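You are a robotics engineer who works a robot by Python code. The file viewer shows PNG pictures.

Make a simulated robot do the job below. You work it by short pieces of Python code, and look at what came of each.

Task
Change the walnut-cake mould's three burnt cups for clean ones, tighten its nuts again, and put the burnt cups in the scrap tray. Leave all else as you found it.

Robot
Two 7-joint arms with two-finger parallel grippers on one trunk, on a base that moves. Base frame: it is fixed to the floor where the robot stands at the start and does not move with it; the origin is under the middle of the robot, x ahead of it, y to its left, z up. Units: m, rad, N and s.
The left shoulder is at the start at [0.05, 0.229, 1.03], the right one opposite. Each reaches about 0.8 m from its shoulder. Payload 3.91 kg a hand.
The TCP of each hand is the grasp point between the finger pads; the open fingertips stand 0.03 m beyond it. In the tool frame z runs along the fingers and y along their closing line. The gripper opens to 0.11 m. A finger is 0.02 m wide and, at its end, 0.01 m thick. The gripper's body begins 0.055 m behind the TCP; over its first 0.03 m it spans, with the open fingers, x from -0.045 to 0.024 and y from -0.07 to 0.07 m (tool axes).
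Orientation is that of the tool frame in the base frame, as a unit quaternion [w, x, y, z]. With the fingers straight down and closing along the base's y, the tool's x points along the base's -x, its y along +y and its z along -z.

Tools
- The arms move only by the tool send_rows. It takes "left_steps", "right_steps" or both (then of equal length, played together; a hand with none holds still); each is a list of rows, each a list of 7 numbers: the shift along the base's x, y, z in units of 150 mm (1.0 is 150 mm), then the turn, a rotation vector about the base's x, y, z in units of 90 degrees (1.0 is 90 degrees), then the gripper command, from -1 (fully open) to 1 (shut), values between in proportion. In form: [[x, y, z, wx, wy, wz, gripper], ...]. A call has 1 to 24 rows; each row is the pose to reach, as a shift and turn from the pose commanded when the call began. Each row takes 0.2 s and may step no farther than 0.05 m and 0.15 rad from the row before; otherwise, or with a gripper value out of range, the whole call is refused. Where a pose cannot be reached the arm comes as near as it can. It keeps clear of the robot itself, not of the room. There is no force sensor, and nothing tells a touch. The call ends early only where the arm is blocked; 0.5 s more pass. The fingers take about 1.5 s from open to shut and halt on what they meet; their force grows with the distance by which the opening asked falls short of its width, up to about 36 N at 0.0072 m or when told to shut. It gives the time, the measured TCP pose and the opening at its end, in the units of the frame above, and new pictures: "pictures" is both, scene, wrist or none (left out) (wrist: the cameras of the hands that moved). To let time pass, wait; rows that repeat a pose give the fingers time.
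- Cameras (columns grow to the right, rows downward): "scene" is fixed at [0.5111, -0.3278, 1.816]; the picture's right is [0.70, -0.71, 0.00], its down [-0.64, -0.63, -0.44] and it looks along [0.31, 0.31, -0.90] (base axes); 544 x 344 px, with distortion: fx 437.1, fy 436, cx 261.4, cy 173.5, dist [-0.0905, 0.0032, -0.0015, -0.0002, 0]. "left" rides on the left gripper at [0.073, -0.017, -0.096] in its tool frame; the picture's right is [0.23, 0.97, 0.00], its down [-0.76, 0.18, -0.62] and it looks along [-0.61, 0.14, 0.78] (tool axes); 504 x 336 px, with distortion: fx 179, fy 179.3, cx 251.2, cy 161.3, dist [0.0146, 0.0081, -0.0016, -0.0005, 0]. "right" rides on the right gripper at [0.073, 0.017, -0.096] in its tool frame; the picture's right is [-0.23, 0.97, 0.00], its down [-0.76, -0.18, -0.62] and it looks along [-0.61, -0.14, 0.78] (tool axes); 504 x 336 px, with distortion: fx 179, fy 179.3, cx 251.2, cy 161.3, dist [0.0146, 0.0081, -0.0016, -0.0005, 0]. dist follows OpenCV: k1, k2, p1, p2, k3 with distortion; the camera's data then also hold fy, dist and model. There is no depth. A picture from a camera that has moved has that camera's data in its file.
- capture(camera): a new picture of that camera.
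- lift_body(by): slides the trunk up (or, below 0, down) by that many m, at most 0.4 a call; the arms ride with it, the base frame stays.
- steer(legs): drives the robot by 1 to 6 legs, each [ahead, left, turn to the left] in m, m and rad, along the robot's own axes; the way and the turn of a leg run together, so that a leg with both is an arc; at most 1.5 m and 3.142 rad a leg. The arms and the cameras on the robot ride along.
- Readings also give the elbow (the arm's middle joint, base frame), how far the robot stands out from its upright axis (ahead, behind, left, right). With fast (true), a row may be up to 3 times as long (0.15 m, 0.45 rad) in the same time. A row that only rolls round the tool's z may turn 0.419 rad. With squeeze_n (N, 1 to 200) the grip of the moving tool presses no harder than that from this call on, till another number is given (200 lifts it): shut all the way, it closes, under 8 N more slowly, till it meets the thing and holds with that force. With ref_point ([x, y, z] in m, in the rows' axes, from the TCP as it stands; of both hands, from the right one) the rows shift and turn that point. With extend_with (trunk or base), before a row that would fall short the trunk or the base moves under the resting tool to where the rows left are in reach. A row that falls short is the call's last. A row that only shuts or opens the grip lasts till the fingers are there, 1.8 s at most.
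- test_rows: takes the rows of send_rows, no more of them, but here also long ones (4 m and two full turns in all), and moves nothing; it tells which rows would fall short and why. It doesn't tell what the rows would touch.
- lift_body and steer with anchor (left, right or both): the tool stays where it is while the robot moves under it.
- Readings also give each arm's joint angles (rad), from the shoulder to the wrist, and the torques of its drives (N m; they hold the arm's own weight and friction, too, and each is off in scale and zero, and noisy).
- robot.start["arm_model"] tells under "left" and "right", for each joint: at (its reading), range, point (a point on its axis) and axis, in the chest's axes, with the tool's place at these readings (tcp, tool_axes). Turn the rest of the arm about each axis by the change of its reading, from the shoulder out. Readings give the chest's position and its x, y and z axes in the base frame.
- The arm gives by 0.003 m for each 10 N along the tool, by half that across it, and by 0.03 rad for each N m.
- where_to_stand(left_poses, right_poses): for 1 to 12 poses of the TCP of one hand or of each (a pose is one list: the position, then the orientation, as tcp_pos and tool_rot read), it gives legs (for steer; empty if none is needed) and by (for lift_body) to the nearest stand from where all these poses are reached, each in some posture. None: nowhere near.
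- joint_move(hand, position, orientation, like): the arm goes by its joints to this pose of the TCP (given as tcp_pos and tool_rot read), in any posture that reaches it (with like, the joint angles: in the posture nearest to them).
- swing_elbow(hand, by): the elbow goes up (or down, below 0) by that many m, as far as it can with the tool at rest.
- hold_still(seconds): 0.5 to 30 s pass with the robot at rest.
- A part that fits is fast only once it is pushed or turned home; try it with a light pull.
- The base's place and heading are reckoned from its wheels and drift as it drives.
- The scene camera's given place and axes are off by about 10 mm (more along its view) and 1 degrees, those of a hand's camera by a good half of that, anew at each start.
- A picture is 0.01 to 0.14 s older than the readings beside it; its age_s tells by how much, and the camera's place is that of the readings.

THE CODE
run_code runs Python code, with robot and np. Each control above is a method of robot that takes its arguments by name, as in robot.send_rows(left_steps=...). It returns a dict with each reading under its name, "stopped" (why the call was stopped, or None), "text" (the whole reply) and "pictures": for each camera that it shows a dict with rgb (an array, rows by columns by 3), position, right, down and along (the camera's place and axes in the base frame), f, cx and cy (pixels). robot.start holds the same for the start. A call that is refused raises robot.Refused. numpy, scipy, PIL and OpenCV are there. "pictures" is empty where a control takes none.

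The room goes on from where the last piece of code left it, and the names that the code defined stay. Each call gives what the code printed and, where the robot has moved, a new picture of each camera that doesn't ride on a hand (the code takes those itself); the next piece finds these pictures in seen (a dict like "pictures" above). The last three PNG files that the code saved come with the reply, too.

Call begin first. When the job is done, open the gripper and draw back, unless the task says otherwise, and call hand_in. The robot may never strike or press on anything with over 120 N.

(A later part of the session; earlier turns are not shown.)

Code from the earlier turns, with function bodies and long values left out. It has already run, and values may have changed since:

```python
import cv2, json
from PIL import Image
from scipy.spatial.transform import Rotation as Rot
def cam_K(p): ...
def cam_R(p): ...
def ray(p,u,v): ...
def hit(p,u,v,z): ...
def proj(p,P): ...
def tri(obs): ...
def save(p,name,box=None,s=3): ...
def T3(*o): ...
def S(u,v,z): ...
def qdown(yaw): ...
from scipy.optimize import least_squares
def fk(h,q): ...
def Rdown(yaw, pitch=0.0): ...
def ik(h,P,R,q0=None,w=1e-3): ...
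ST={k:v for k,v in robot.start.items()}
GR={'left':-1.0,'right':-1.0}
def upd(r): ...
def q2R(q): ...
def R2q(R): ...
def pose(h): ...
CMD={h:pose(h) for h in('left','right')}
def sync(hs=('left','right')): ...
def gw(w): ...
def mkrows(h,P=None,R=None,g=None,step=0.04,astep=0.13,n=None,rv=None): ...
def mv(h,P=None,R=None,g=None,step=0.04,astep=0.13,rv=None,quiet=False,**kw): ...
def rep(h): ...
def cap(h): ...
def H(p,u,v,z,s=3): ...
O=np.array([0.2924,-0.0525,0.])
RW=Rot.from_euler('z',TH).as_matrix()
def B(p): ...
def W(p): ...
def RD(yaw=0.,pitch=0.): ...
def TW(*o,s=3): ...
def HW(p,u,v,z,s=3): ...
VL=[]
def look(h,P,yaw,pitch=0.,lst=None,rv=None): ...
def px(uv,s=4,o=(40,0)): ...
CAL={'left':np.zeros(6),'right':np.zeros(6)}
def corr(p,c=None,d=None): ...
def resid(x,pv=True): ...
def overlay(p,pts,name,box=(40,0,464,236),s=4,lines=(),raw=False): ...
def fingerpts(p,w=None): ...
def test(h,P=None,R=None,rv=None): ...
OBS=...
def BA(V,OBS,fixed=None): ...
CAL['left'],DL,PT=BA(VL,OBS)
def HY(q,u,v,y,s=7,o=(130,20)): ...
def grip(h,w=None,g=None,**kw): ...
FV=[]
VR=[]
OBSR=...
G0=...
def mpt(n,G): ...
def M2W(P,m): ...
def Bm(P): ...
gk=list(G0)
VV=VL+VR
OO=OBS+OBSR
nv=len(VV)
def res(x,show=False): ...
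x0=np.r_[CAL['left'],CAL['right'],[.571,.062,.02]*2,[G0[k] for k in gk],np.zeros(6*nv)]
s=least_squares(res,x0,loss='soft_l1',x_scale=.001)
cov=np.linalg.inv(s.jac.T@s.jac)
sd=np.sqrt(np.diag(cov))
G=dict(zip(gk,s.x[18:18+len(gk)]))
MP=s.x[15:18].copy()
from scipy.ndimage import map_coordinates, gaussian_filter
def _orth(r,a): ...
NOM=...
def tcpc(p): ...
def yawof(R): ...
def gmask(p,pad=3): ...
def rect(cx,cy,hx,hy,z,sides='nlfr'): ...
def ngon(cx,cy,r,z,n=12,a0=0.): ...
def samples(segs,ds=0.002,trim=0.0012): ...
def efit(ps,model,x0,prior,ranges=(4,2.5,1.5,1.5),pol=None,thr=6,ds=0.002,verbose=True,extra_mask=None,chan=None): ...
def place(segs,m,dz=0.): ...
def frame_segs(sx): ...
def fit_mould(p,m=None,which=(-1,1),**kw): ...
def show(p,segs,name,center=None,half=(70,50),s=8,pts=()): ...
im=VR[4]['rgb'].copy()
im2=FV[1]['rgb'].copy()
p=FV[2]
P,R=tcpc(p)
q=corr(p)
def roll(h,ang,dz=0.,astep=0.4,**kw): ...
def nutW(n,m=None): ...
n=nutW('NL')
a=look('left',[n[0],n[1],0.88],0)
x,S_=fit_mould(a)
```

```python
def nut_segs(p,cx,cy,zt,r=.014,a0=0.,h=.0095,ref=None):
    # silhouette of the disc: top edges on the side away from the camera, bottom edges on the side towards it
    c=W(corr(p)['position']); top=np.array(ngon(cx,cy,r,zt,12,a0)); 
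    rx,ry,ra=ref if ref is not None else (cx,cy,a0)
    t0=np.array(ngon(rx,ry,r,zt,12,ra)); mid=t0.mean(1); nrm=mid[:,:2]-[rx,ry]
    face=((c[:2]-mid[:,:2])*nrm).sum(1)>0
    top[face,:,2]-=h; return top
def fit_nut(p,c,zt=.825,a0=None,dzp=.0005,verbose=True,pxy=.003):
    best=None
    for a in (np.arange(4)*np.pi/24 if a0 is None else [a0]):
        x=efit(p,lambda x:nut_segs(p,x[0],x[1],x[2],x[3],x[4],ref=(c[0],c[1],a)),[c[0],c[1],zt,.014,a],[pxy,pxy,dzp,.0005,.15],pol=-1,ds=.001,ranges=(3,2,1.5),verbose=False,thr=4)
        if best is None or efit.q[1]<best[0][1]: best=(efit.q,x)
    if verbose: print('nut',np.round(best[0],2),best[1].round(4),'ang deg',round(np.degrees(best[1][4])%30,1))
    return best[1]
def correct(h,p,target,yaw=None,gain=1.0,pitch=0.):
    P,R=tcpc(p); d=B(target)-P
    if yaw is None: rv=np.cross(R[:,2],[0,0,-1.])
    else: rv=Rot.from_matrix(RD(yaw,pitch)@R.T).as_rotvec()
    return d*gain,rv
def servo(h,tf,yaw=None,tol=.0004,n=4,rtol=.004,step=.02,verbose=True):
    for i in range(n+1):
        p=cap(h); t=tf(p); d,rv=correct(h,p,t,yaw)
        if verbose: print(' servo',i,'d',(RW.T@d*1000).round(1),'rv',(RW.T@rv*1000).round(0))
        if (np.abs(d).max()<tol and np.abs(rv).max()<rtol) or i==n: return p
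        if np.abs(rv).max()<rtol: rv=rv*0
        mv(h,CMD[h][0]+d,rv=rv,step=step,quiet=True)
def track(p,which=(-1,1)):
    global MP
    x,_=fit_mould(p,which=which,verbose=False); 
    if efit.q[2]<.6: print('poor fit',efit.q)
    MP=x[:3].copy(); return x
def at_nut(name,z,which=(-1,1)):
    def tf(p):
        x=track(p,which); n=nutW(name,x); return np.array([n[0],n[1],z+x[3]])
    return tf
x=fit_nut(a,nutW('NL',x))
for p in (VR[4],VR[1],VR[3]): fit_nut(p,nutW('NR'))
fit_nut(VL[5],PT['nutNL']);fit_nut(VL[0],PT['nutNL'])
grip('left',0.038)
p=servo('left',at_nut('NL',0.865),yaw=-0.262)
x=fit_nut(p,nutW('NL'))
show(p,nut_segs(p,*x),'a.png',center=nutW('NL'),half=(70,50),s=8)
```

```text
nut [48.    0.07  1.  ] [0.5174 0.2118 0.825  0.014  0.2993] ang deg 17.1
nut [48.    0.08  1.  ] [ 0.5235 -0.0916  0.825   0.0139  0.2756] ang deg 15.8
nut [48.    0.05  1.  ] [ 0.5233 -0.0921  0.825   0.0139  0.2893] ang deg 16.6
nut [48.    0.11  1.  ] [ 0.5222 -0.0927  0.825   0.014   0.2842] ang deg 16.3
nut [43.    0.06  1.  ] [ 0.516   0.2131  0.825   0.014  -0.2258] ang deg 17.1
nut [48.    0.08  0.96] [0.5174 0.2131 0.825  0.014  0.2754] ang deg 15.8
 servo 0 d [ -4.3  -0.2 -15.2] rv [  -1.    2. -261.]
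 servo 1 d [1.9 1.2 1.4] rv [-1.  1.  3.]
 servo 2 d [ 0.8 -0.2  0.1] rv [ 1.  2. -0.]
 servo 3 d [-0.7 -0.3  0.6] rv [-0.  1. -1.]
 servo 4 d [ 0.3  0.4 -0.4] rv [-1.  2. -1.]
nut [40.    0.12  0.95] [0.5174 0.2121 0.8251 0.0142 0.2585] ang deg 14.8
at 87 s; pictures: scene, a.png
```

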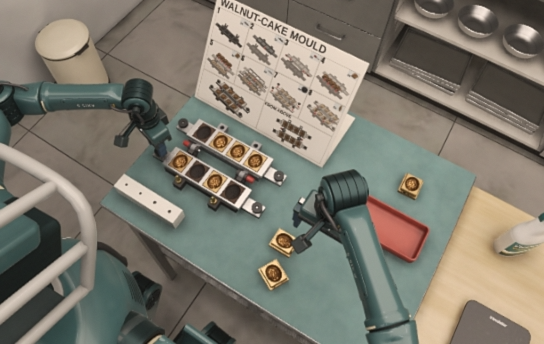

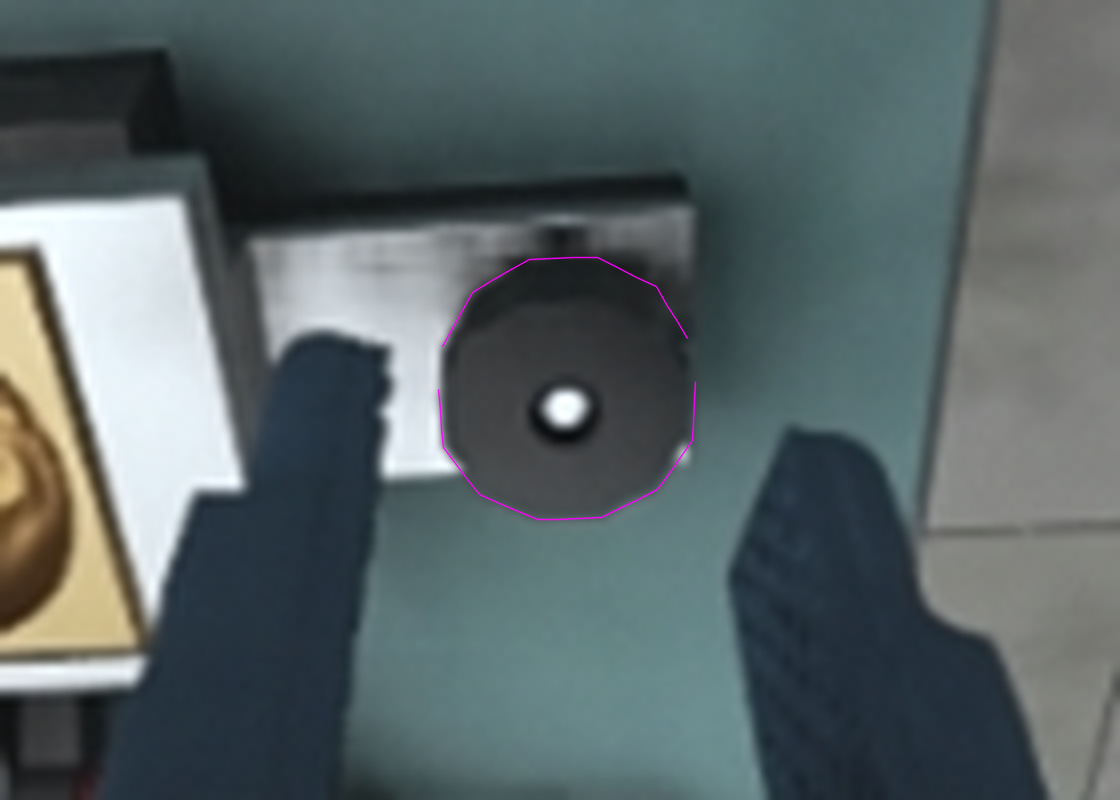

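```python
grip('left',0.036)
roll('left',-0.24,quiet=True)
p=servo('left',at_nut('NL',0.865),yaw=MP[2]-0.5236,n=2)
mv('left',CMD['left'][0]+[0,0,-0.021],step=.01)
p=servo('left',at_nut('NL',0.844),yaw=MP[2]-0.5236,n=3)
show(p,[],'a.png',center=nutW('NL'),half=(70,50),s=8)
m0=MP.copy()
grip('left',g=1.0); rep('left')
def stat(h,name,which=(-1,1)):
    p=cap(h); x=track(p,which); P,R=tcpc(p); n=nutW(name,x)
    print('  yaw %.3f cmd %.3f'%(yawof(R),yawof(CMD[h][1])),'tcp-stud',((W(P)-n-[0,0,x[3]])*1000).round(1),'mould',x.round(4),'w',ST[h+'_width'],'q7',ST[h+'_joint angles'][6],'tq',ST[h+'_joint torques'])
    return p
stat('left','NL')
for i in range(8):
    roll('left',0.02 if i<4 else 0.06,quiet=True); p=stat('left','NL')
show(p,[],'b.png',center=nutW('NL'),half=(70,50),s=8)
```

```text
servo 0 d [-0.3  0.8 -0. ] rv [0. 1. 2.]
 servo 1 d [ 0.2 -0.  -0.1] rv [1. 1. 0.]
left t 90.3 p [0.7494 0.2688 0.8453] err [ 2.8  0.5 -0.7] rerr [ 0.    -0.004  0.   ] w 0.0359 q [ 1.32  0.83 -1.49  1.79 -1.76  1.5  -2.68] tq [17.96, 0.06, 3.99, -0.14, 0.06, -0.09, -0.14]
 servo 0 d [-0.1 -0.9 -1.6] rv [-2.  3. -5.]
 servo 1 d [-0.5  0.3  1.3] rv [ 5. -6.  4.]
 servo 2 d [ 0.9  0.4 -0.4] rv [ 1.  3. -6.]
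 servo 3 d [-0.1  0.2  0.3] rv [1. 2. 4.]
left t 92.9 p [0.7488 0.2674 0.8453] err [ 1.8 -0.8  0. ] rerr [ 0.002 -0.002 -0.001] w 0.026 q [ 1.32  0.82 -1.49  1.78 -1.76  1.51 -2.69] tq [19.32, 0.76, 4.59, 0.49, 0.01, 0.14, -0.09]
  yaw -0.507 cmd -0.508 tcp-stud [ 0.  -0.3 19.7] mould [5.713e-01 6.190e-02 2.210e-02 4.000e-04] w 0.026 q7 -2.688 tq [19.32, 0.76, 4.59, 0.49, 0.01, 0.14, -0.09]
  yaw -0.491 cmd -0.488 tcp-stud [-0.  -0.4 19.5] mould [0.57   0.0618 0.0233 0.0017] w 0.0259 q7 -2.672 tq [19.41, 0.1, 4.89, -0.07, 0.0, 0.2, -0.11]
  yaw -0.465 cmd -0.468 tcp-stud [ 0.  -0.4 19.6] mould [0.5711 0.0616 0.0226 0.0012] w 0.0258 q7 -2.646 tq [19.5, 0.12, 4.93, 0.56, 0.07, 0.1, -0.13]
  yaw -0.444 cmd -0.448 tcp-stud [-0.2 -0.2 19.7] mould [0.5706 0.0614 0.0222 0.0012] w 0.0253 q7 -2.625 tq [18.99, 1.18, 4.59, 0.14, -0.07, 0.36, -0.17]
  yaw -0.424 cmd -0.428 tcp-stud [-0.5  0.  20. ] mould [ 5.712e-01  6.130e-02  2.200e-02 -2.000e-04] w 0.0252 q7 -2.606 tq [19.55, 0.48, 4.7, 0.21, -0.11, 0.16, -0.18]
  yaw -0.368 cmd -0.368 tcp-stud [-0.4 -0.4 19.3] mould [5.722e-01 6.080e-02 2.230e-02 4.000e-04] w 0.025 q7 -2.552 tq [17.43, -0.1, 4.08, 0.97, 0.42, 0.02, -0.01]
  yaw -0.309 cmd -0.308 tcp-stud [-0.7 -0.2 19.7] mould [ 5.718e-01  6.090e-02  2.170e-02 -2.000e-04] w 0.025 q7 -2.489 tq [16.98, 0.1, 4.31, 1.1, 0.67, 0.06, -0.01]
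  yaw -0.252 cmd -0.248 tcp-stud [-0.7 -0.2 19.8] mould [ 5.718e-01  6.150e-02  2.060e-02 -2.000e-04] w 0.025 q7 -2.433 tq [17.2, -0.03, 4.11, 1.12, 0.69, 0.04, 0.02]
  yaw -0.193 cmd -0.188 tcp-stud [-0.6 -0.4 19.5] mould [0.5709 0.0614 0.018  0.0013] w 0.025 q7 -2.372 tq [17.88, 0.38, 4.32, 1.25, 0.65, 0.12, 0.0]
at 97 s; pictures: scene, a.png, b.png
```

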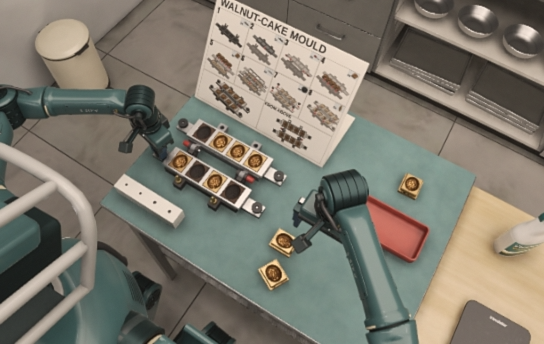

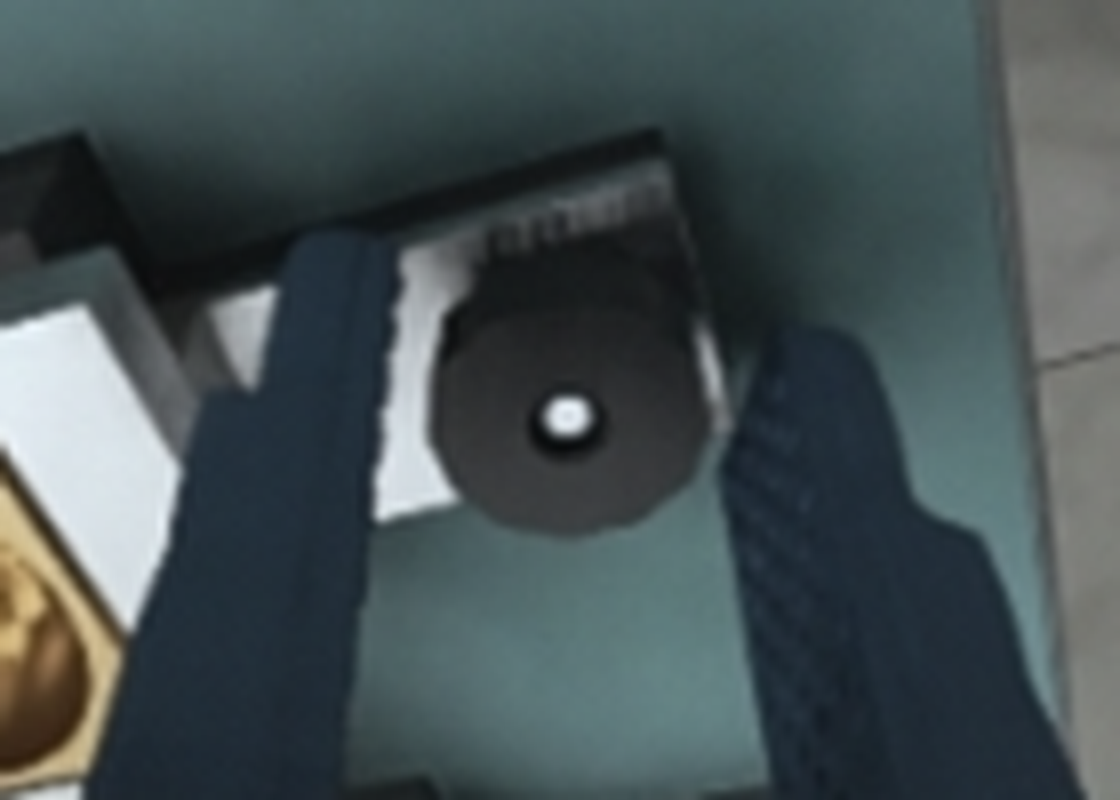

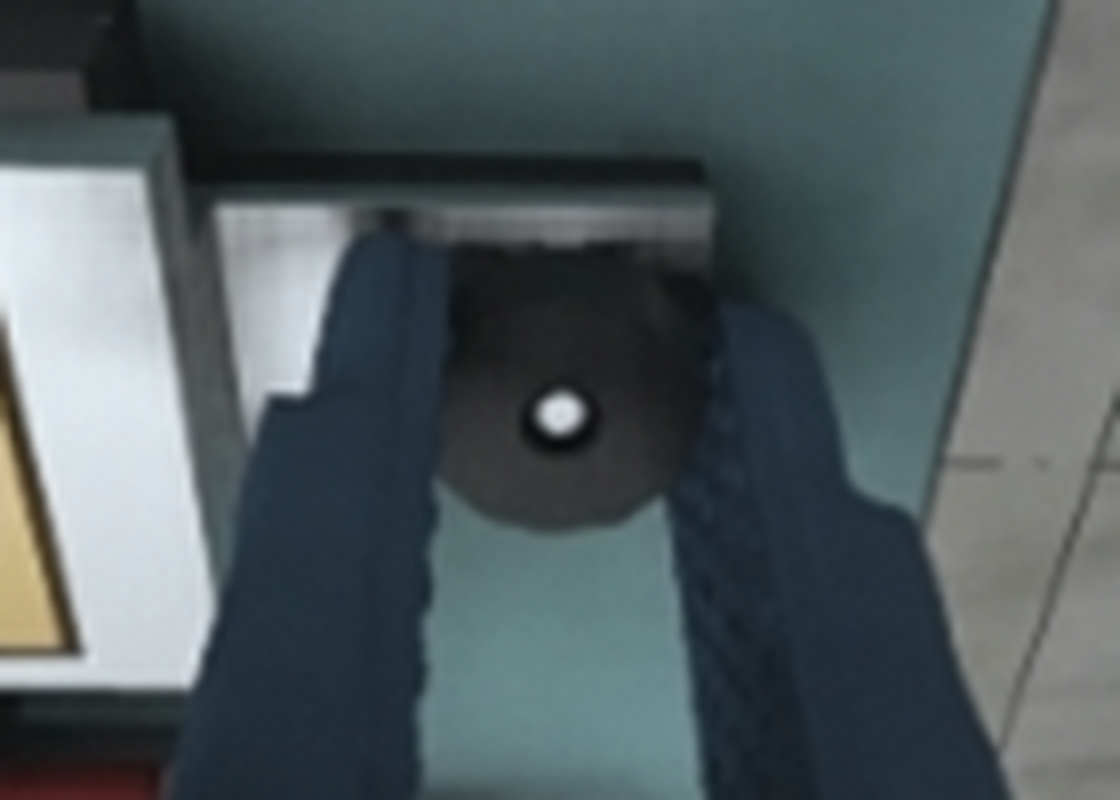

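```python
def strip(ps,name,s=5,half=(45,38),z=0.02,ncol=4):
    ims=[]
    for p in ps:
        P,R=tcpc(p); u,v=proj(corr(p),P+R@[0,0,z])[0].round().astype(int)
        ims.append(np.array(Image.fromarray(p['rgb']).crop((u-half[0],v-half[1],u+half[0],v+half[1])).resize((2*half[0]*s,2*half[1]*s),Image.LANCZOS)))
    while len(ims)%ncol and len(ims)>ncol: ims.append(ims[0]*0)
    Image.fromarray(np.vstack([np.hstack(ims[i:i+ncol]) for i in range(0,len(ims),ncol)])).save(name)
L=[]
for i in range(7):
    roll('left',0.35 if i<2 else 0.85,astep=0.3,quiet=True); L.append(stat('left','NL'))
strip(L,'a.png')
```

```text
yaw 0.160 cmd 0.162 tcp-stud [-0.6 -0.8 19.4] mould [5.712e-01 6.190e-02 2.020e-02 3.000e-04] w 0.025 q7 -2.019 tq [16.84, -0.58, 3.84, 0.76, 0.72, 0.21, -0.06]
  yaw 0.519 cmd 0.512 tcp-stud [-0.7 -1.  20. ] mould [5.721e-01 6.220e-02 2.510e-02 2.000e-04] w 0.025 q7 -1.663 tq [16.02, 0.34, 3.4, 0.99, 0.71, 0.64, -0.1]
  yaw 1.363 cmd 1.362 tcp-stud [ 0.1 -1.2 20. ] mould [ 5.718e-01  6.070e-02  1.940e-02 -3.000e-04] w 0.025 q7 -0.826 tq [16.89, 1.25, 3.78, 0.66, 0.22, 0.52, -0.06]
  yaw 2.213 cmd 2.212 tcp-stud [ 0.2 -0.4 19.4] mould [0.5718 0.0614 0.0219 0.0008] w 0.0249 q7 0.014 tq [16.46, 1.49, 3.44, 0.75, 0.39, 0.94, -0.06]
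  yaw 3.067 cmd 3.062 tcp-stud [ 0.7 -0.3 19.9] mould [0.571  0.0611 0.0206 0.0018] w 0.0249 q7 0.864 tq [15.65, 1.31, 3.39, 1.49, 0.79, 0.85, -0.06]
  yaw -2.371 cmd -2.371 tcp-stud [ 0.7 -0.3 19.5] mould [0.5711 0.0624 0.0221 0.0014] w 0.0249 q7 1.7 tq [17.37, 1.05, 4.33, 1.29, 0.88, 0.49, -0.06]
  yaw -1.516 cmd -1.521 tcp-stud [ 0.1  0.7 20.9] mould [5.714e-01 6.180e-02 2.100e-02 2.000e-04] w 0.0249 q7 2.548 tq [16.38, 0.83, 3.58, 1.68, 0.52, 0.46, -0.05]
at 103 s; pictures: scene, a.png
```

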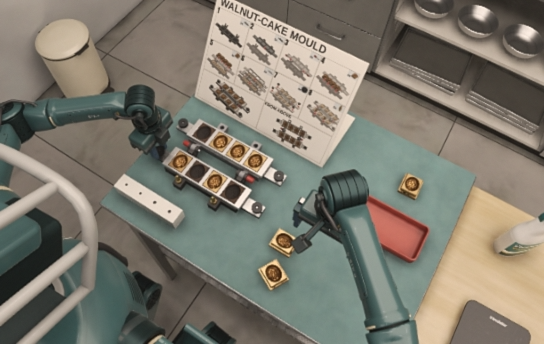

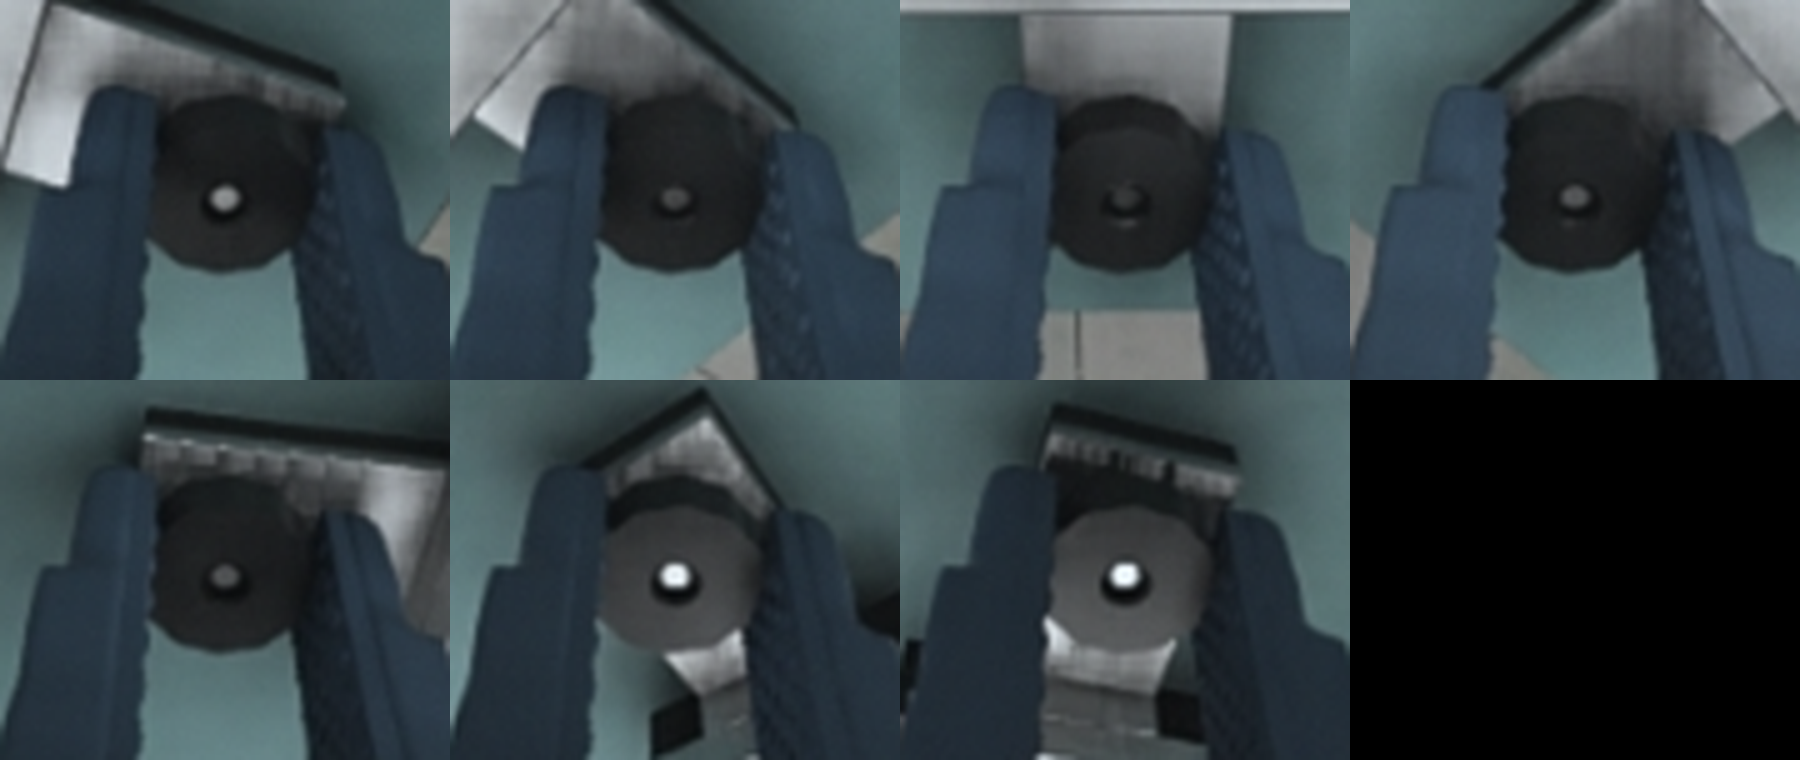

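```python
NZ={k:0. for k in('NL','NR','FL','FR')}; TURN={k:0. for k in NZ}; TURN['NL']=5.27
def nut_h(p,name,guess,which=(-1,1),verbose=False):
    x=track(p,which); n=nutW(name,x)
    f=fit_nut(p,n,zt=.825+x[3]+guess,dzp=.002,pxy=.0002,verbose=verbose)
    return f[2]-.825-x[3],f[4]
def screw(h,ang,dz,seg=3,**kw):
    rows=[];k=int(np.ceil(abs(ang)/seg/0.36)); g=GR[h]
    for i in range(seg):
        for j in range(k):
            a=ang*(i+(j+1)/k)/seg; z=dz*(i+.5)/seg
            if j==0: rows.append([0,0,z/.15,0,0,ang*i/seg/(np.pi/2),g])
            rows.append([0,0,z/.15,0,0,a/(np.pi/2),g])
    rows.append([0,0,dz/.15,0,0,ang/(np.pi/2),g])
    r=upd(robot.send_rows(**{h+'_steps':rows},**kw))
    if r['stopped']: print(r['text']); raise RuntimeError(r['stopped'])
    CMD[h]=(CMD[h][0]+[0,0,dz],Rot.from_rotvec([0,0,ang]).as_matrix()@CMD[h][1])
grip('left',0.036); p=stat('left','NL'); print(nut_h(p,'NL',.001,verbose=True))
L=[p]
for i in range(2):
    roll('left',-2.618,astep=.38,quiet=True); p=stat('left','NL'); print(nut_h(p,'NL',.001,verbose=True)); L.append(p)
p=servo('left',at_nut('NL',0.845),n=2)
grip('left',g=1.0); stat('left','NL')
screw('left',5.236,.001); L.append(stat('left','NL'))
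grip('left',0.036); p=stat('left','NL'); print(nut_h(p,'NL',.002,verbose=True)); L.append(p)
roll('left',-5.236,astep=.38,quiet=True); p=stat('left','NL'); print(nut_h(p,'NL',.002,verbose=True)); L.append(p)
strip(L,'a.png',ncol=3)
```

```text
yaw -1.523 cmd -1.521 tcp-stud [-1.6  0.1 20.9] mould [ 5.73e-01  6.11e-02  2.20e-02 -3.00e-04] w 0.0362 q7 2.543 tq [18.6, 1.11, 3.59, 0.95, 0.06, 0.0, -0.14]
nut [30.    0.08  0.93] [0.5177 0.2119 0.8261 0.0142 0.2065] ang deg 11.8
(np.float64(0.0014396215755436382), np.float64(0.20646264090379543))
  yaw 2.145 cmd 2.144 tcp-stud [-1.7  0.8 18.4] mould [0.5727 0.0626 0.0199 0.0016] w 0.0362 q7 -0.056 tq [18.66, 0.04, 3.88, 0.43, 0.24, 0.06, -0.12]
nut [36.    0.06  0.94] [0.517  0.2139 0.8264 0.0141 0.1728] ang deg 9.9
(np.float64(0.0007846010118670094), np.float64(0.1727574032256017))
  yaw -0.473 cmd -0.474 tcp-stud [-0.7  0.5 19.9] mould [ 5.711e-01  6.150e-02  2.000e-02 -3.000e-04] w 0.0362 q7 -2.653 tq [17.73, -0.15, 3.87, 0.08, 0.1, -0.08, -0.12]
nut [31.    0.05  0.9 ] [0.5161 0.2125 0.8263 0.014  0.1806] ang deg 10.3
(np.float64(0.001649998189762164), np.float64(0.18057392031591366))
 servo 0 d [ 0.7 -0.5  0.9] rv [-1.  2.  0.]
 servo 1 d [-0.1  0.9  0.3] rv [-0.  2.  0.]
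 servo 2 d [ 0.3  0.1 -0.2] rv [-1.  1.  0.]
  yaw -0.467 cmd -0.474 tcp-stud [-0.4 -0.1 20.9] mould [ 5.715e-01  6.050e-02  2.230e-02 -1.000e-04] w 0.0268 q7 -2.649 tq [18.26, 0.46, 3.96, 0.47, 0.16, -0.04, -0.13]
  yaw -1.516 cmd -1.521 tcp-stud [ 2.7 -2.4 19.4] mould [0.5702 0.0638 0.0245 0.0016] w 0.0268 q7 2.543 tq [16.84, 1.02, 3.92, 0.6, 0.14, 0.17, -0.07]
  yaw -1.513 cmd -1.521 tcp-stud [-0.8  0.6 22.1] mould [ 0.5735  0.0608  0.0239 -0.0012] w 0.0357 q7 2.546 tq [17.81, 1.23, 3.51, 0.83, 0.09, -0.03, -0.19]
nut [33.    0.11  0.85] [0.5179 0.2115 0.8258 0.0144 0.2094] ang deg 12.0
(np.float64(0.0020212479381409463), np.float64(0.209390599741906))
  yaw -0.478 cmd -0.474 tcp-stud [-0.3 -0.3 23. ] mould [ 0.5712  0.0612  0.0191 -0.    ] w 0.0357 q7 -2.651 tq [18.1, -0.14, 3.86, -0.18, 0.05, 0.06, -0.12]
nut [33.   0.1  1. ] [0.5164 0.2121 0.8277 0.0139 0.1826] ang deg 10.5
(np.float64(0.002772567586505175), np.float64(0.18258247908948866))
at 118 s; pictures: scene, a.png
```

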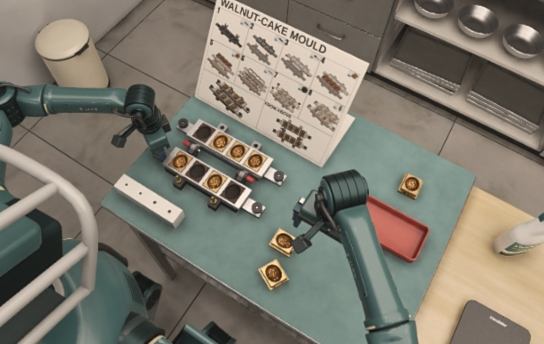

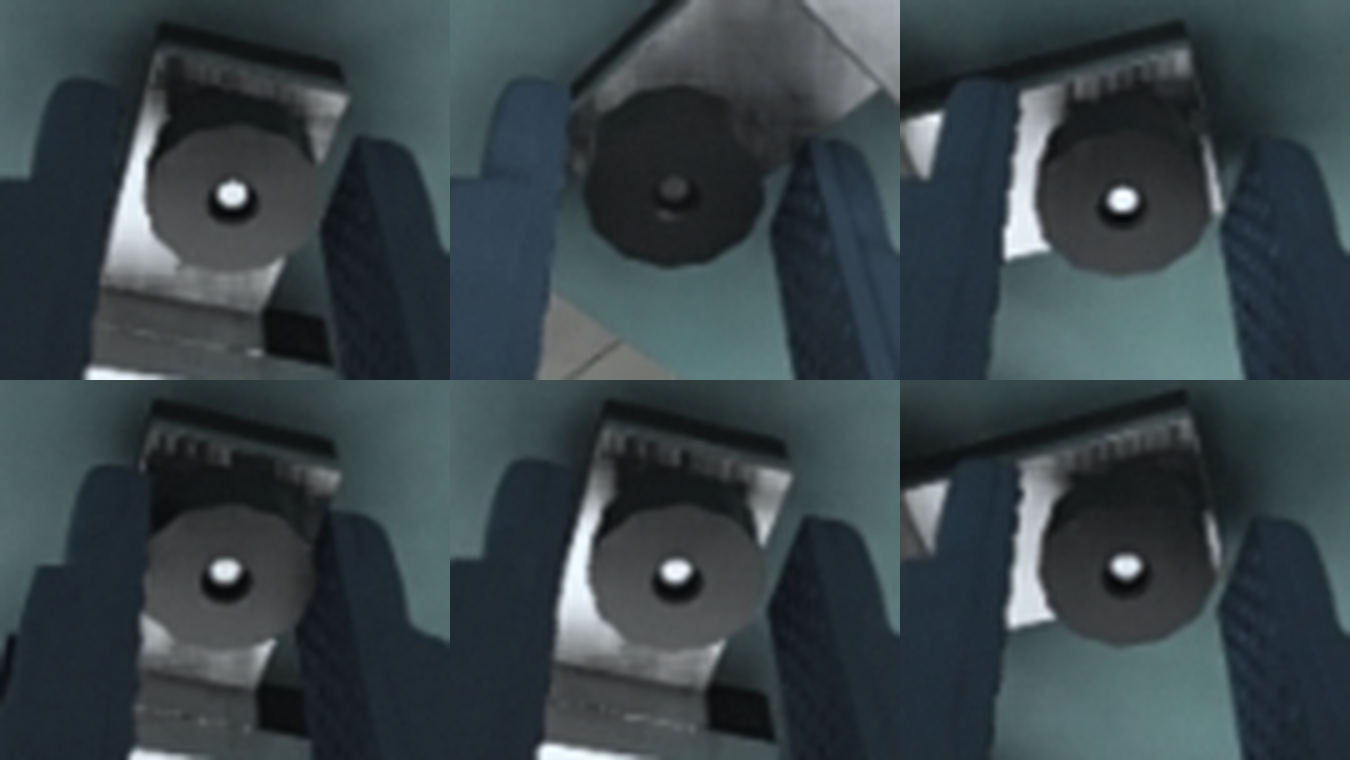

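```python
NZ['NL']=.0025; TURN['NL']=10.5
STK=5.236; RISE=.00125
def unstroke(h,name,which=(-1,1),L=None):
    p=servo(h,at_nut(name,0.844+NZ[name],which),n=2,tol=.0005,verbose=False)
    d=correct(h,p,at_nut(name,0.844+NZ[name],which)(p))[0]
    grip(h,g=1.0); w=ST[h+'_width']; t0=ST[h+'_joint torques']
    screw(h,STK,RISE); t1=ST[h+'_joint torques']; TURN[name]+=STK
    grip(h,0.036)
    roll(h,-STK,astep=.38,quiet=True); p=cap(h); z,a=nut_h(p,name,NZ[name]+RISE,which)
    print(name,'turns %.2f'%(TURN[name]/2/np.pi),'d',(d*1000).round(1),'w',w,'rise %.1f'%(z*1000),'ang %.1f'%(np.degrees(a)%30),'q',np.round(efit.q,2),'MP',MP.round(4),'\n   tq',t0,t1)
    NZ[name]=z if abs(z-NZ[name]-RISE)>.0008 else .5*(z+NZ[name]+RISE)
    if L is not None: L.append(p)
    return p
L=[]
for i in range(3): unstroke('left','NL',L=L)
strip(L,'a.png',ncol=3,s=6)
```

```text
NL turns 2.50 d [-0.3 -0.6  0.2] w 0.0268 rise 3.3 ang 11.0 q [30.    0.07  0.93] MP [0.5705 0.062  0.0198] 
   tq [19.03, 0.55, 4.03, -0.25, -0.39, 0.31, -0.05] [20.61, 0.72, 5.25, 0.93, -0.8, -0.64, -0.03]
NL turns 3.34 d [0.3 0.4 0.5] w 0.0252 rise 4.3 ang 11.7 q [27.   0.1  1. ] MP [0.5712 0.0621 0.0204] 
   tq [18.59, 0.15, 3.75, 0.58, 0.28, -0.03, -0.1] [16.73, 2.5, 3.64, 1.09, 0.15, 0.43, -0.07]
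NL turns 4.17 d [-0.4  0.3 -0.1] w 0.0264 rise 5.3 ang 11.6 q [35.    0.11  0.94] MP [0.5711 0.0594 0.0213] 
   tq [18.47, -0.08, 3.98, 0.35, 0.2, -0.05, -0.09] [19.03, 0.56, 4.82, 0.49, -0.23, -0.79, -0.08]
at 146 s; pictures: scene, a.png
```

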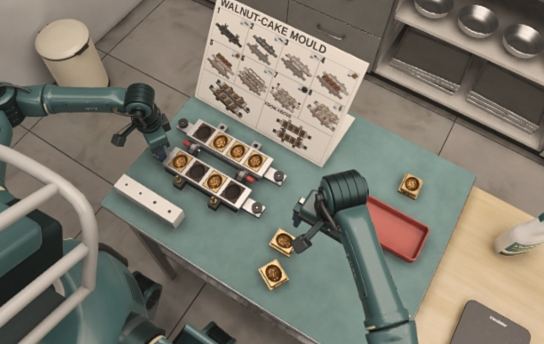

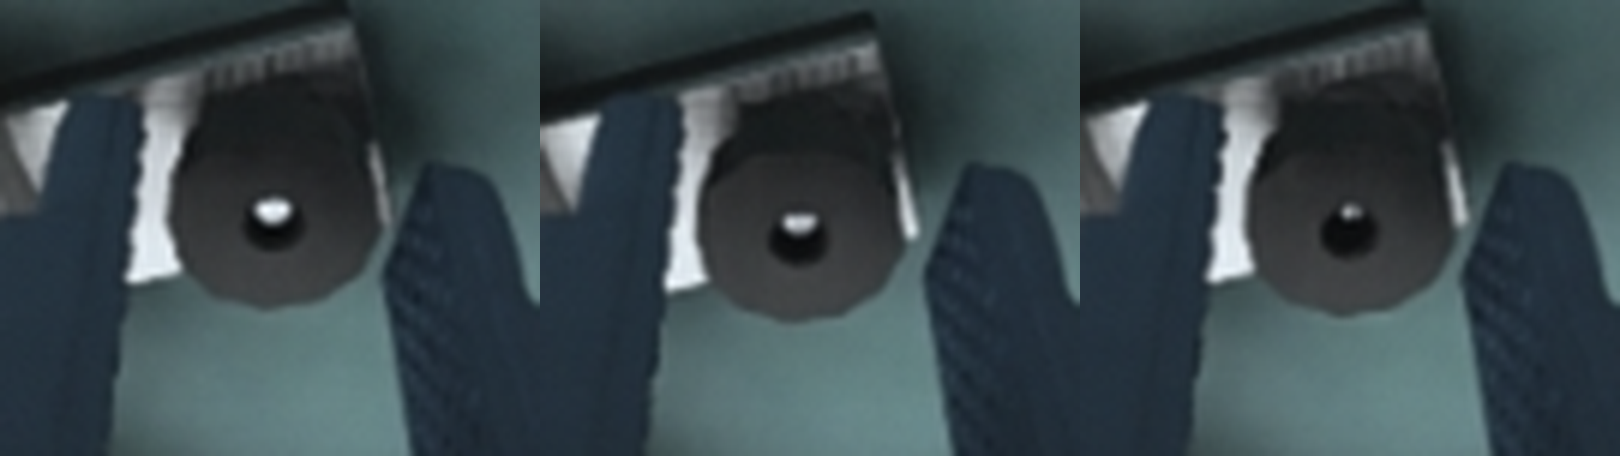

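```python
RISE=.00104
def tab_segs(name):
    sx=-1 if name[0]=='N' else 1; sy=1 if name[1]=='L' else -1
    s=rect(sx*G['hx'],sy*(G['ty']-.02),G['tw'],.02,G['ztab'],'nf'+('l' if sy>0 else 'r')); return s
def relz(p0,p1,which):
    # rise of the hand against the mould from p0 to p1 (mm), by the mould's edges
    out=[]
    x0,S_=fit_mould(p0,which=which,verbose=False); pol=[]
    for sx in which: pol+=frame_segs(sx)[1]
    P0,R0=tcpc(p0);P1,R1=tcpc(p1)
    x1=efit(p1,lambda x:place(S_,x[:3],x[3]),x0,[.0008,.0008,.002,.004],pol=pol,ds=.004,verbose=False)
    return ((P1[2]-x1[3])-(P0[2]-x0[3]))*1000,(P1[2]-P0[2])*1000
def unstroke(h,name,which=(-1,1),L=None,pull=False):
    p=servo(h,at_nut(name,0.844+NZ[name],which),n=2,tol=.0005,verbose=False)
    d=correct(h,p,at_nut(name,0.844+NZ[name],which)(p))[0]
    grip(h,g=1.0); w=ST[h+'_width']; t0=ST[h+'_joint torques']
    screw(h,STK,RISE); t1=ST[h+'_joint torques']; TURN[name]+=STK
    if pull:
        p0=cap(h); mv(h,CMD[h][0]+[0,0,.003],quiet=True); p1=cap(h); t2=ST[h+'_joint torques']
        rz=relz(p0,p1,which); print('  pull',np.round(rz,1),t1,t2)
        if L is not None: L+=[p0,p1]
        if rz[0]>2.0 and rz[1]>1.8: print('  seems free at turns %.2f'%(TURN[name]/2/np.pi)); return True
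        mv(h,CMD[h][0]-[0,0,.003],quiet=True)
    grip(h,0.036)
    roll(h,-STK,astep=.38,quiet=True); p=cap(h); z,a=nut_h(p,name,NZ[name]+RISE,which)
    print(name,'turns %.2f'%(TURN[name]/2/np.pi),'d',(d*1000).round(1),'w',w,'rise %.1f'%(z*1000),'ang %.1f'%(np.degrees(a)%30),'q',np.round(efit.q,2),'MP',MP.round(4),'tq',t0[0],t1[0],t1[6])
    NZ[name]=z if abs(z-NZ[name]-RISE)>.0008 else .5*(z+NZ[name]+RISE)
    if L is not None: L.append(p)
    return False
L=[]
for i in range(2):
    if unstroke('left','NL',L=L,pull=True): break
strip(L,'a.png',ncol=3,s=6)
```

```text
pull [2.6 3.7] [16.94, 0.67, 3.13, 1.59, 0.38, 0.27, -0.08] [18.27, 1.24, 4.16, 0.8, 0.08, 0.01, -0.14]
  seems free at turns 5.00
at 152 s; pictures: scene, a.png
```

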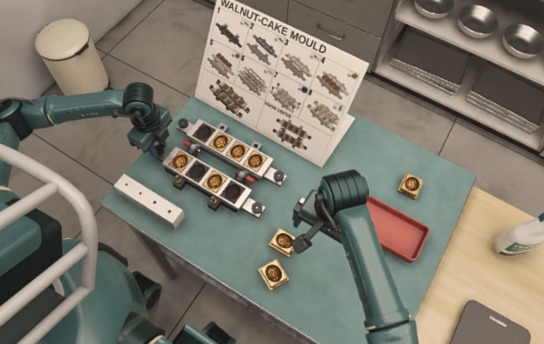

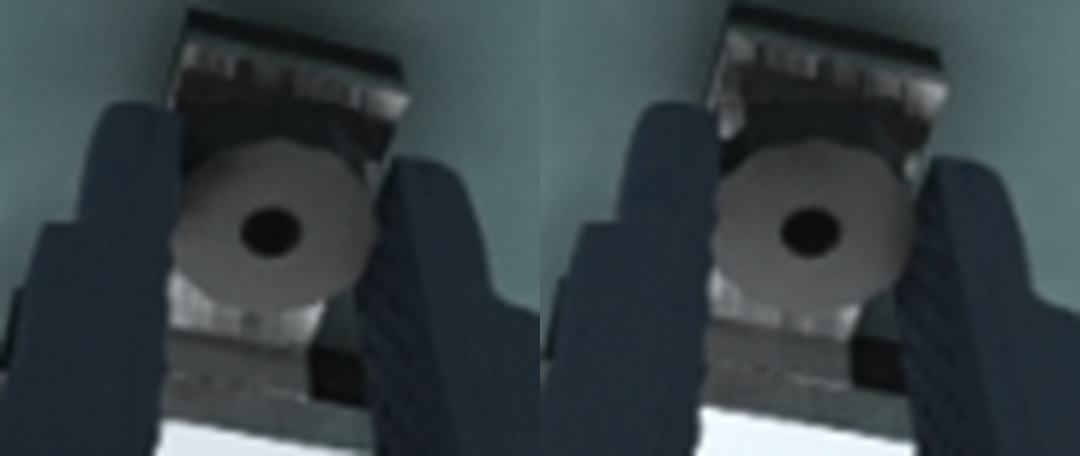

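```python
L=[]
for dz in (.003,.004,.008,.012):
    mv('left',CMD['left'][0]+[0,0,dz],quiet=True); L.append(stat('left','NL'))
    if ST['left_joint torques'][0]>21.5: print('resists'); break
strip(L,'a.png',ncol=4,s=4,half=(55,60))
```

```text
yaw -1.521 cmd -1.521 tcp-stud [-1.1  0.2 32.5] mould [ 0.5723  0.0612  0.0237 -0.0007] w 0.027 q7 2.553 tq [17.96, 1.09, 3.83, 1.13, 0.47, 0.18, -0.04]
  yaw -1.522 cmd -1.521 tcp-stud [-1.2  0.1 35.6] mould [5.724e-01 6.180e-02 2.170e-02 1.000e-04] w 0.027 q7 2.552 tq [19.04, 0.81, 4.13, 0.77, 0.12, 0.03, -0.1]
  yaw -1.521 cmd -1.521 tcp-stud [-0.4  0.2 43. ] mould [0.571  0.0614 0.0234 0.0007] w 0.027 q7 2.553 tq [19.43, 0.85, 3.92, 0.69, 0.16, 0.08, -0.12]
  yaw -1.521 cmd -1.521 tcp-stud [-0.2  0.8 54.7] mould [ 5.733e-01  6.260e-02  2.490e-02 -1.000e-04] w 0.027 q7 2.557 tq [18.88, 0.11, 4.42, 0.33, 0.16, 0.09, -0.1]
at 154 s; pictures: scene, a.png
```

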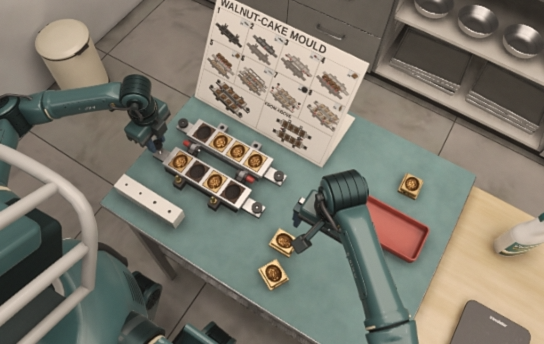

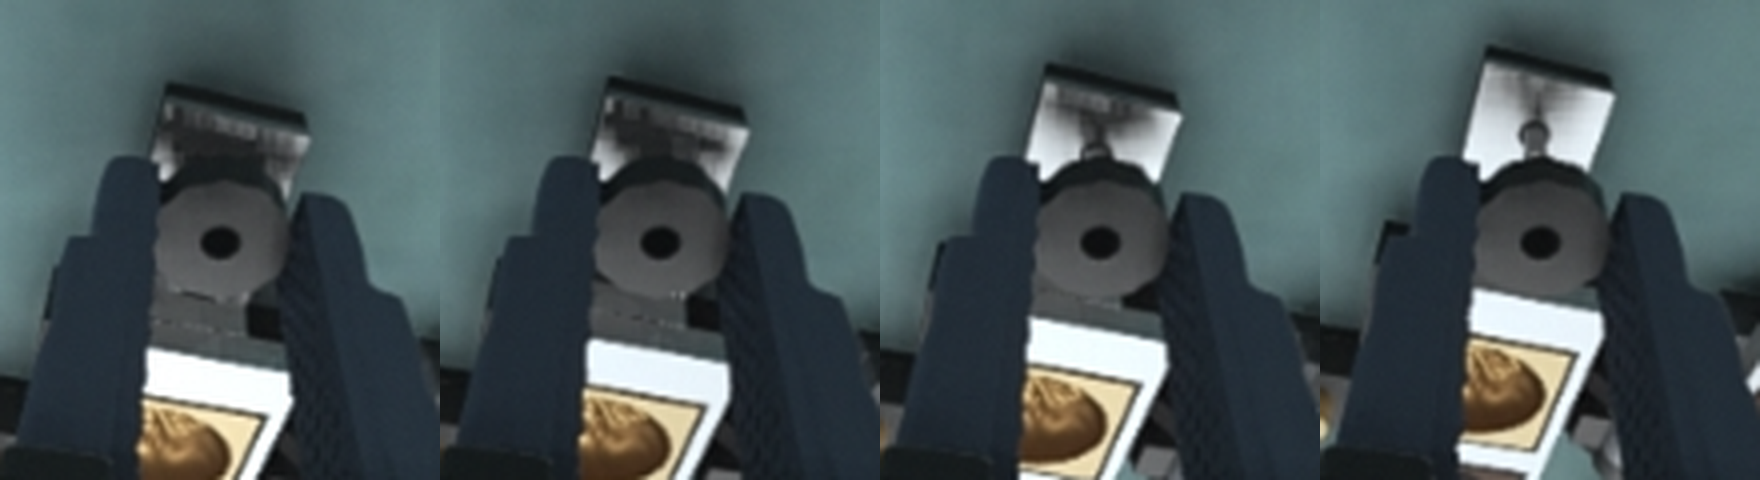

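```python
def goto(h,t,yaw=None,n=2,tol=.0007,step=.04,pitch=0.):
    t=np.array(t,float)
    p=cap(h); d,rv=correct(h,p,t,yaw,pitch=pitch)
    mv(h,CMD[h][0]+d,rv=rv,step=step,quiet=True)
    for i in range(n+1):
        p=cap(h); d,rv=correct(h,p,t,yaw,pitch=pitch)
        if (np.abs(d).max()<tol and np.abs(rv).max()<.006) or i==n: break
        mv(h,CMD[h][0]+d*.8,rv=rv*(np.abs(rv).max()>.006),step=.02,quiet=True)
    return p
def up(h,dz,step=.02): return mv(h,CMD[h][0]+[0,0,dz],step=step,quiet=True)
def here(h): 
    P,R=tcpc(cap(h)); return W(P),yawof(R)
PARK={'NL':(0.447,0.215),'FL':(0.447,0.16),'NR':(0.43,-0.06),'FR':(0.43,-0.005)}
def park_nut(h,name,L):
    up(h,0.905-here(h)[0][2])
    roll(h,-4.74 if h=='left' else -0.5,astep=.38,quiet=True)
    x,y=PARK[name]
    goto(h,[x,y,0.90],yaw=0.02,n=0); L.append(goto(h,[x,y,0.84],yaw=0.02,n=1,step=.02))
    L.append(goto(h,[x,y,0.8325],yaw=0.02,n=1,step=.005)); rep(h)
    grip(h,0.036); up(h,0.03); p=cap(h); L.append(p)
    f=fit_nut(p,(x,y),zt=.8138); PARK[name]=(f[0],f[1]); up(h,0.04)
L=[]; park_nut('left','NL',L); strip(L,'a.png',ncol=3,s=5,half=(55,60))
a=cap('left'); save(a,'b.png',box=(40,0,464,236),s=4)
```

```text
left t 162.1 p [0.6807 0.2555 0.8345] err [ 0.9 -0.7  1.6] rerr [ 0.003 -0.     0.001] w 0.027 q [ 1.2   0.96 -1.43  2.06 -1.83  1.53 -2.02] tq [11.54, 0.21, 2.29, 0.02, -0.21, -0.34, -0.15]
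nut [48.    0.06  1.  ] [0.4483 0.2151 0.8138 0.0141 0.1854] ang deg 10.6
at 165 s; pictures: scene, a.png, b.png
```

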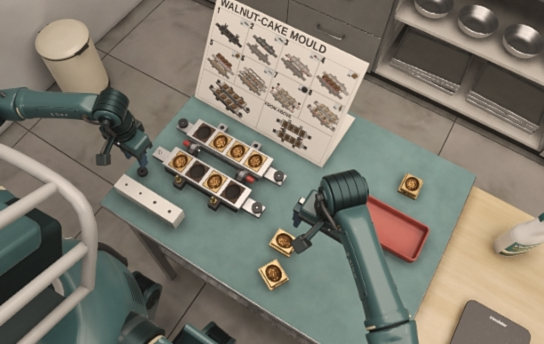

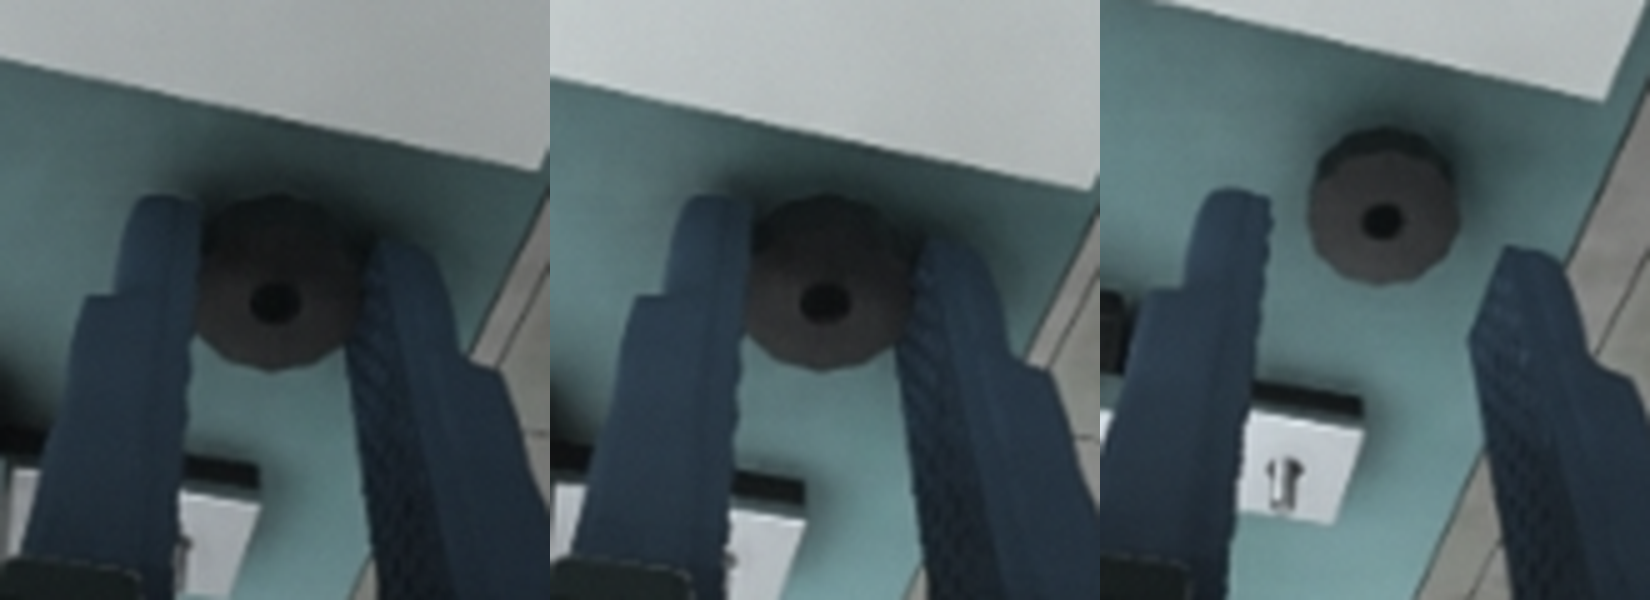

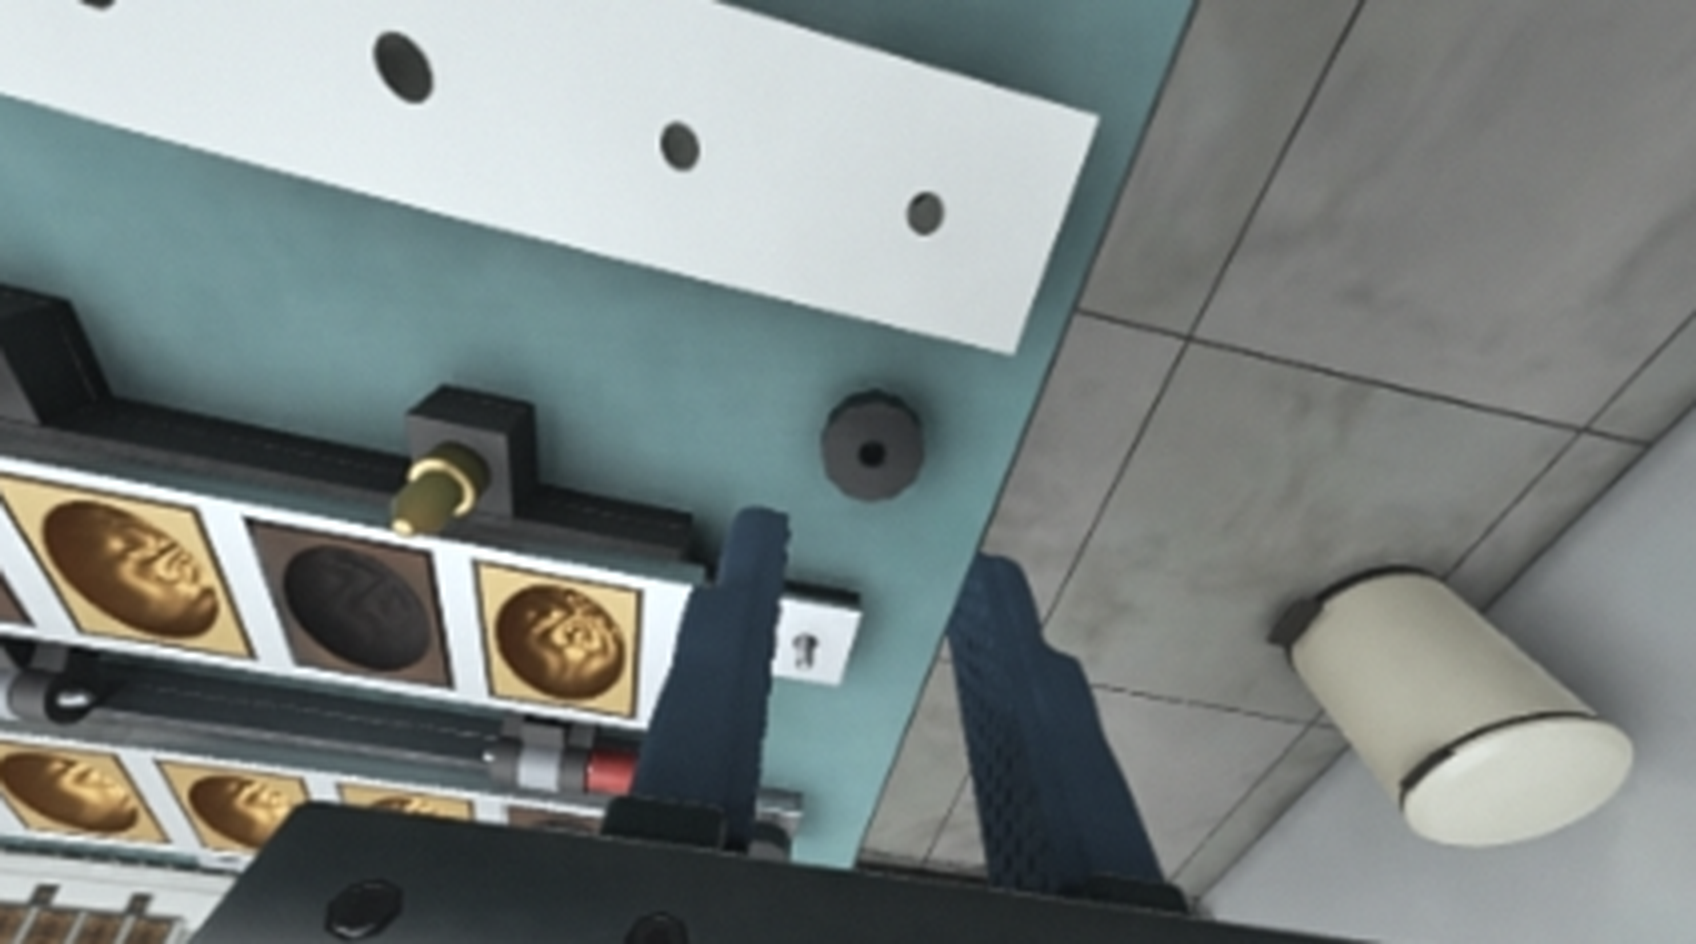

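```python
rep('left')
print([W(tcpc(p)[0]).round(4) for p in L])
def approach_nut(h,name,yaw,which=(-1,1),z=0.844):
    n=nutW(name); grip(h,0.036)
    goto(h,[n[0],n[1],0.90],yaw=yaw,n=0)
    up(h,-0.03)
    p=servo(h,at_nut(name,z+.021,which),yaw=yaw,n=2,tol=.0007,verbose=False)
    fit_nut(p,nutW(name))
    up(h,-.021,step=.01)
    return servo(h,at_nut(name,z,which),n=2,tol=.0005)
n=nutW('FL')
test('left',B([n[0],n[1],0.844]),RD(-0.5))
p=approach_nut('left','FL',MP[2]-0.5236)
rep('left')
strip([p],'a.png',s=7,half=(70,60))
```

```text
left t 164.6 p [0.6819 0.2537 0.901 ] err [ 2.1 -2.5 -1.9] rerr [ 0.003 -0.     0.001] w 0.0358 q [ 1.32  0.96 -1.34  2.1  -1.69  1.66 -2.  ] tq [15.65, -0.08, 3.56, 0.11, 0.18, 0.03, -0.13]
[array([0.4467, 0.2146, 0.8388]), array([0.4461, 0.2157, 0.8345]), array([0.4468, 0.2124, 0.8627])]
every row is in reach
nut [46.    0.09  1.  ] [0.6213 0.2137 0.825  0.0141 0.2697] ang deg 15.5
 servo 0 d [ 0.4 -1.4 -1. ] rv [ 3. -7.  0.]
 servo 1 d [ 0.7 -1.   0.6] rv [1. 1. 0.]
 servo 2 d [-0.3  0.7 -0.2] rv [1. 1. 0.]
left t 170.1 p [0.8503 0.292  0.8435] err [ 1.4 -1.1 -1.6] rerr [0.001 0.004 0.001] w 0.0358 q [ 1.33  0.58 -1.4   1.26 -1.78  1.54 -2.97] tq [23.29, -0.38, 3.96, 0.13, 0.05, 0.03, -0.11]
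at 170 s; pictures: scene, a.png
```

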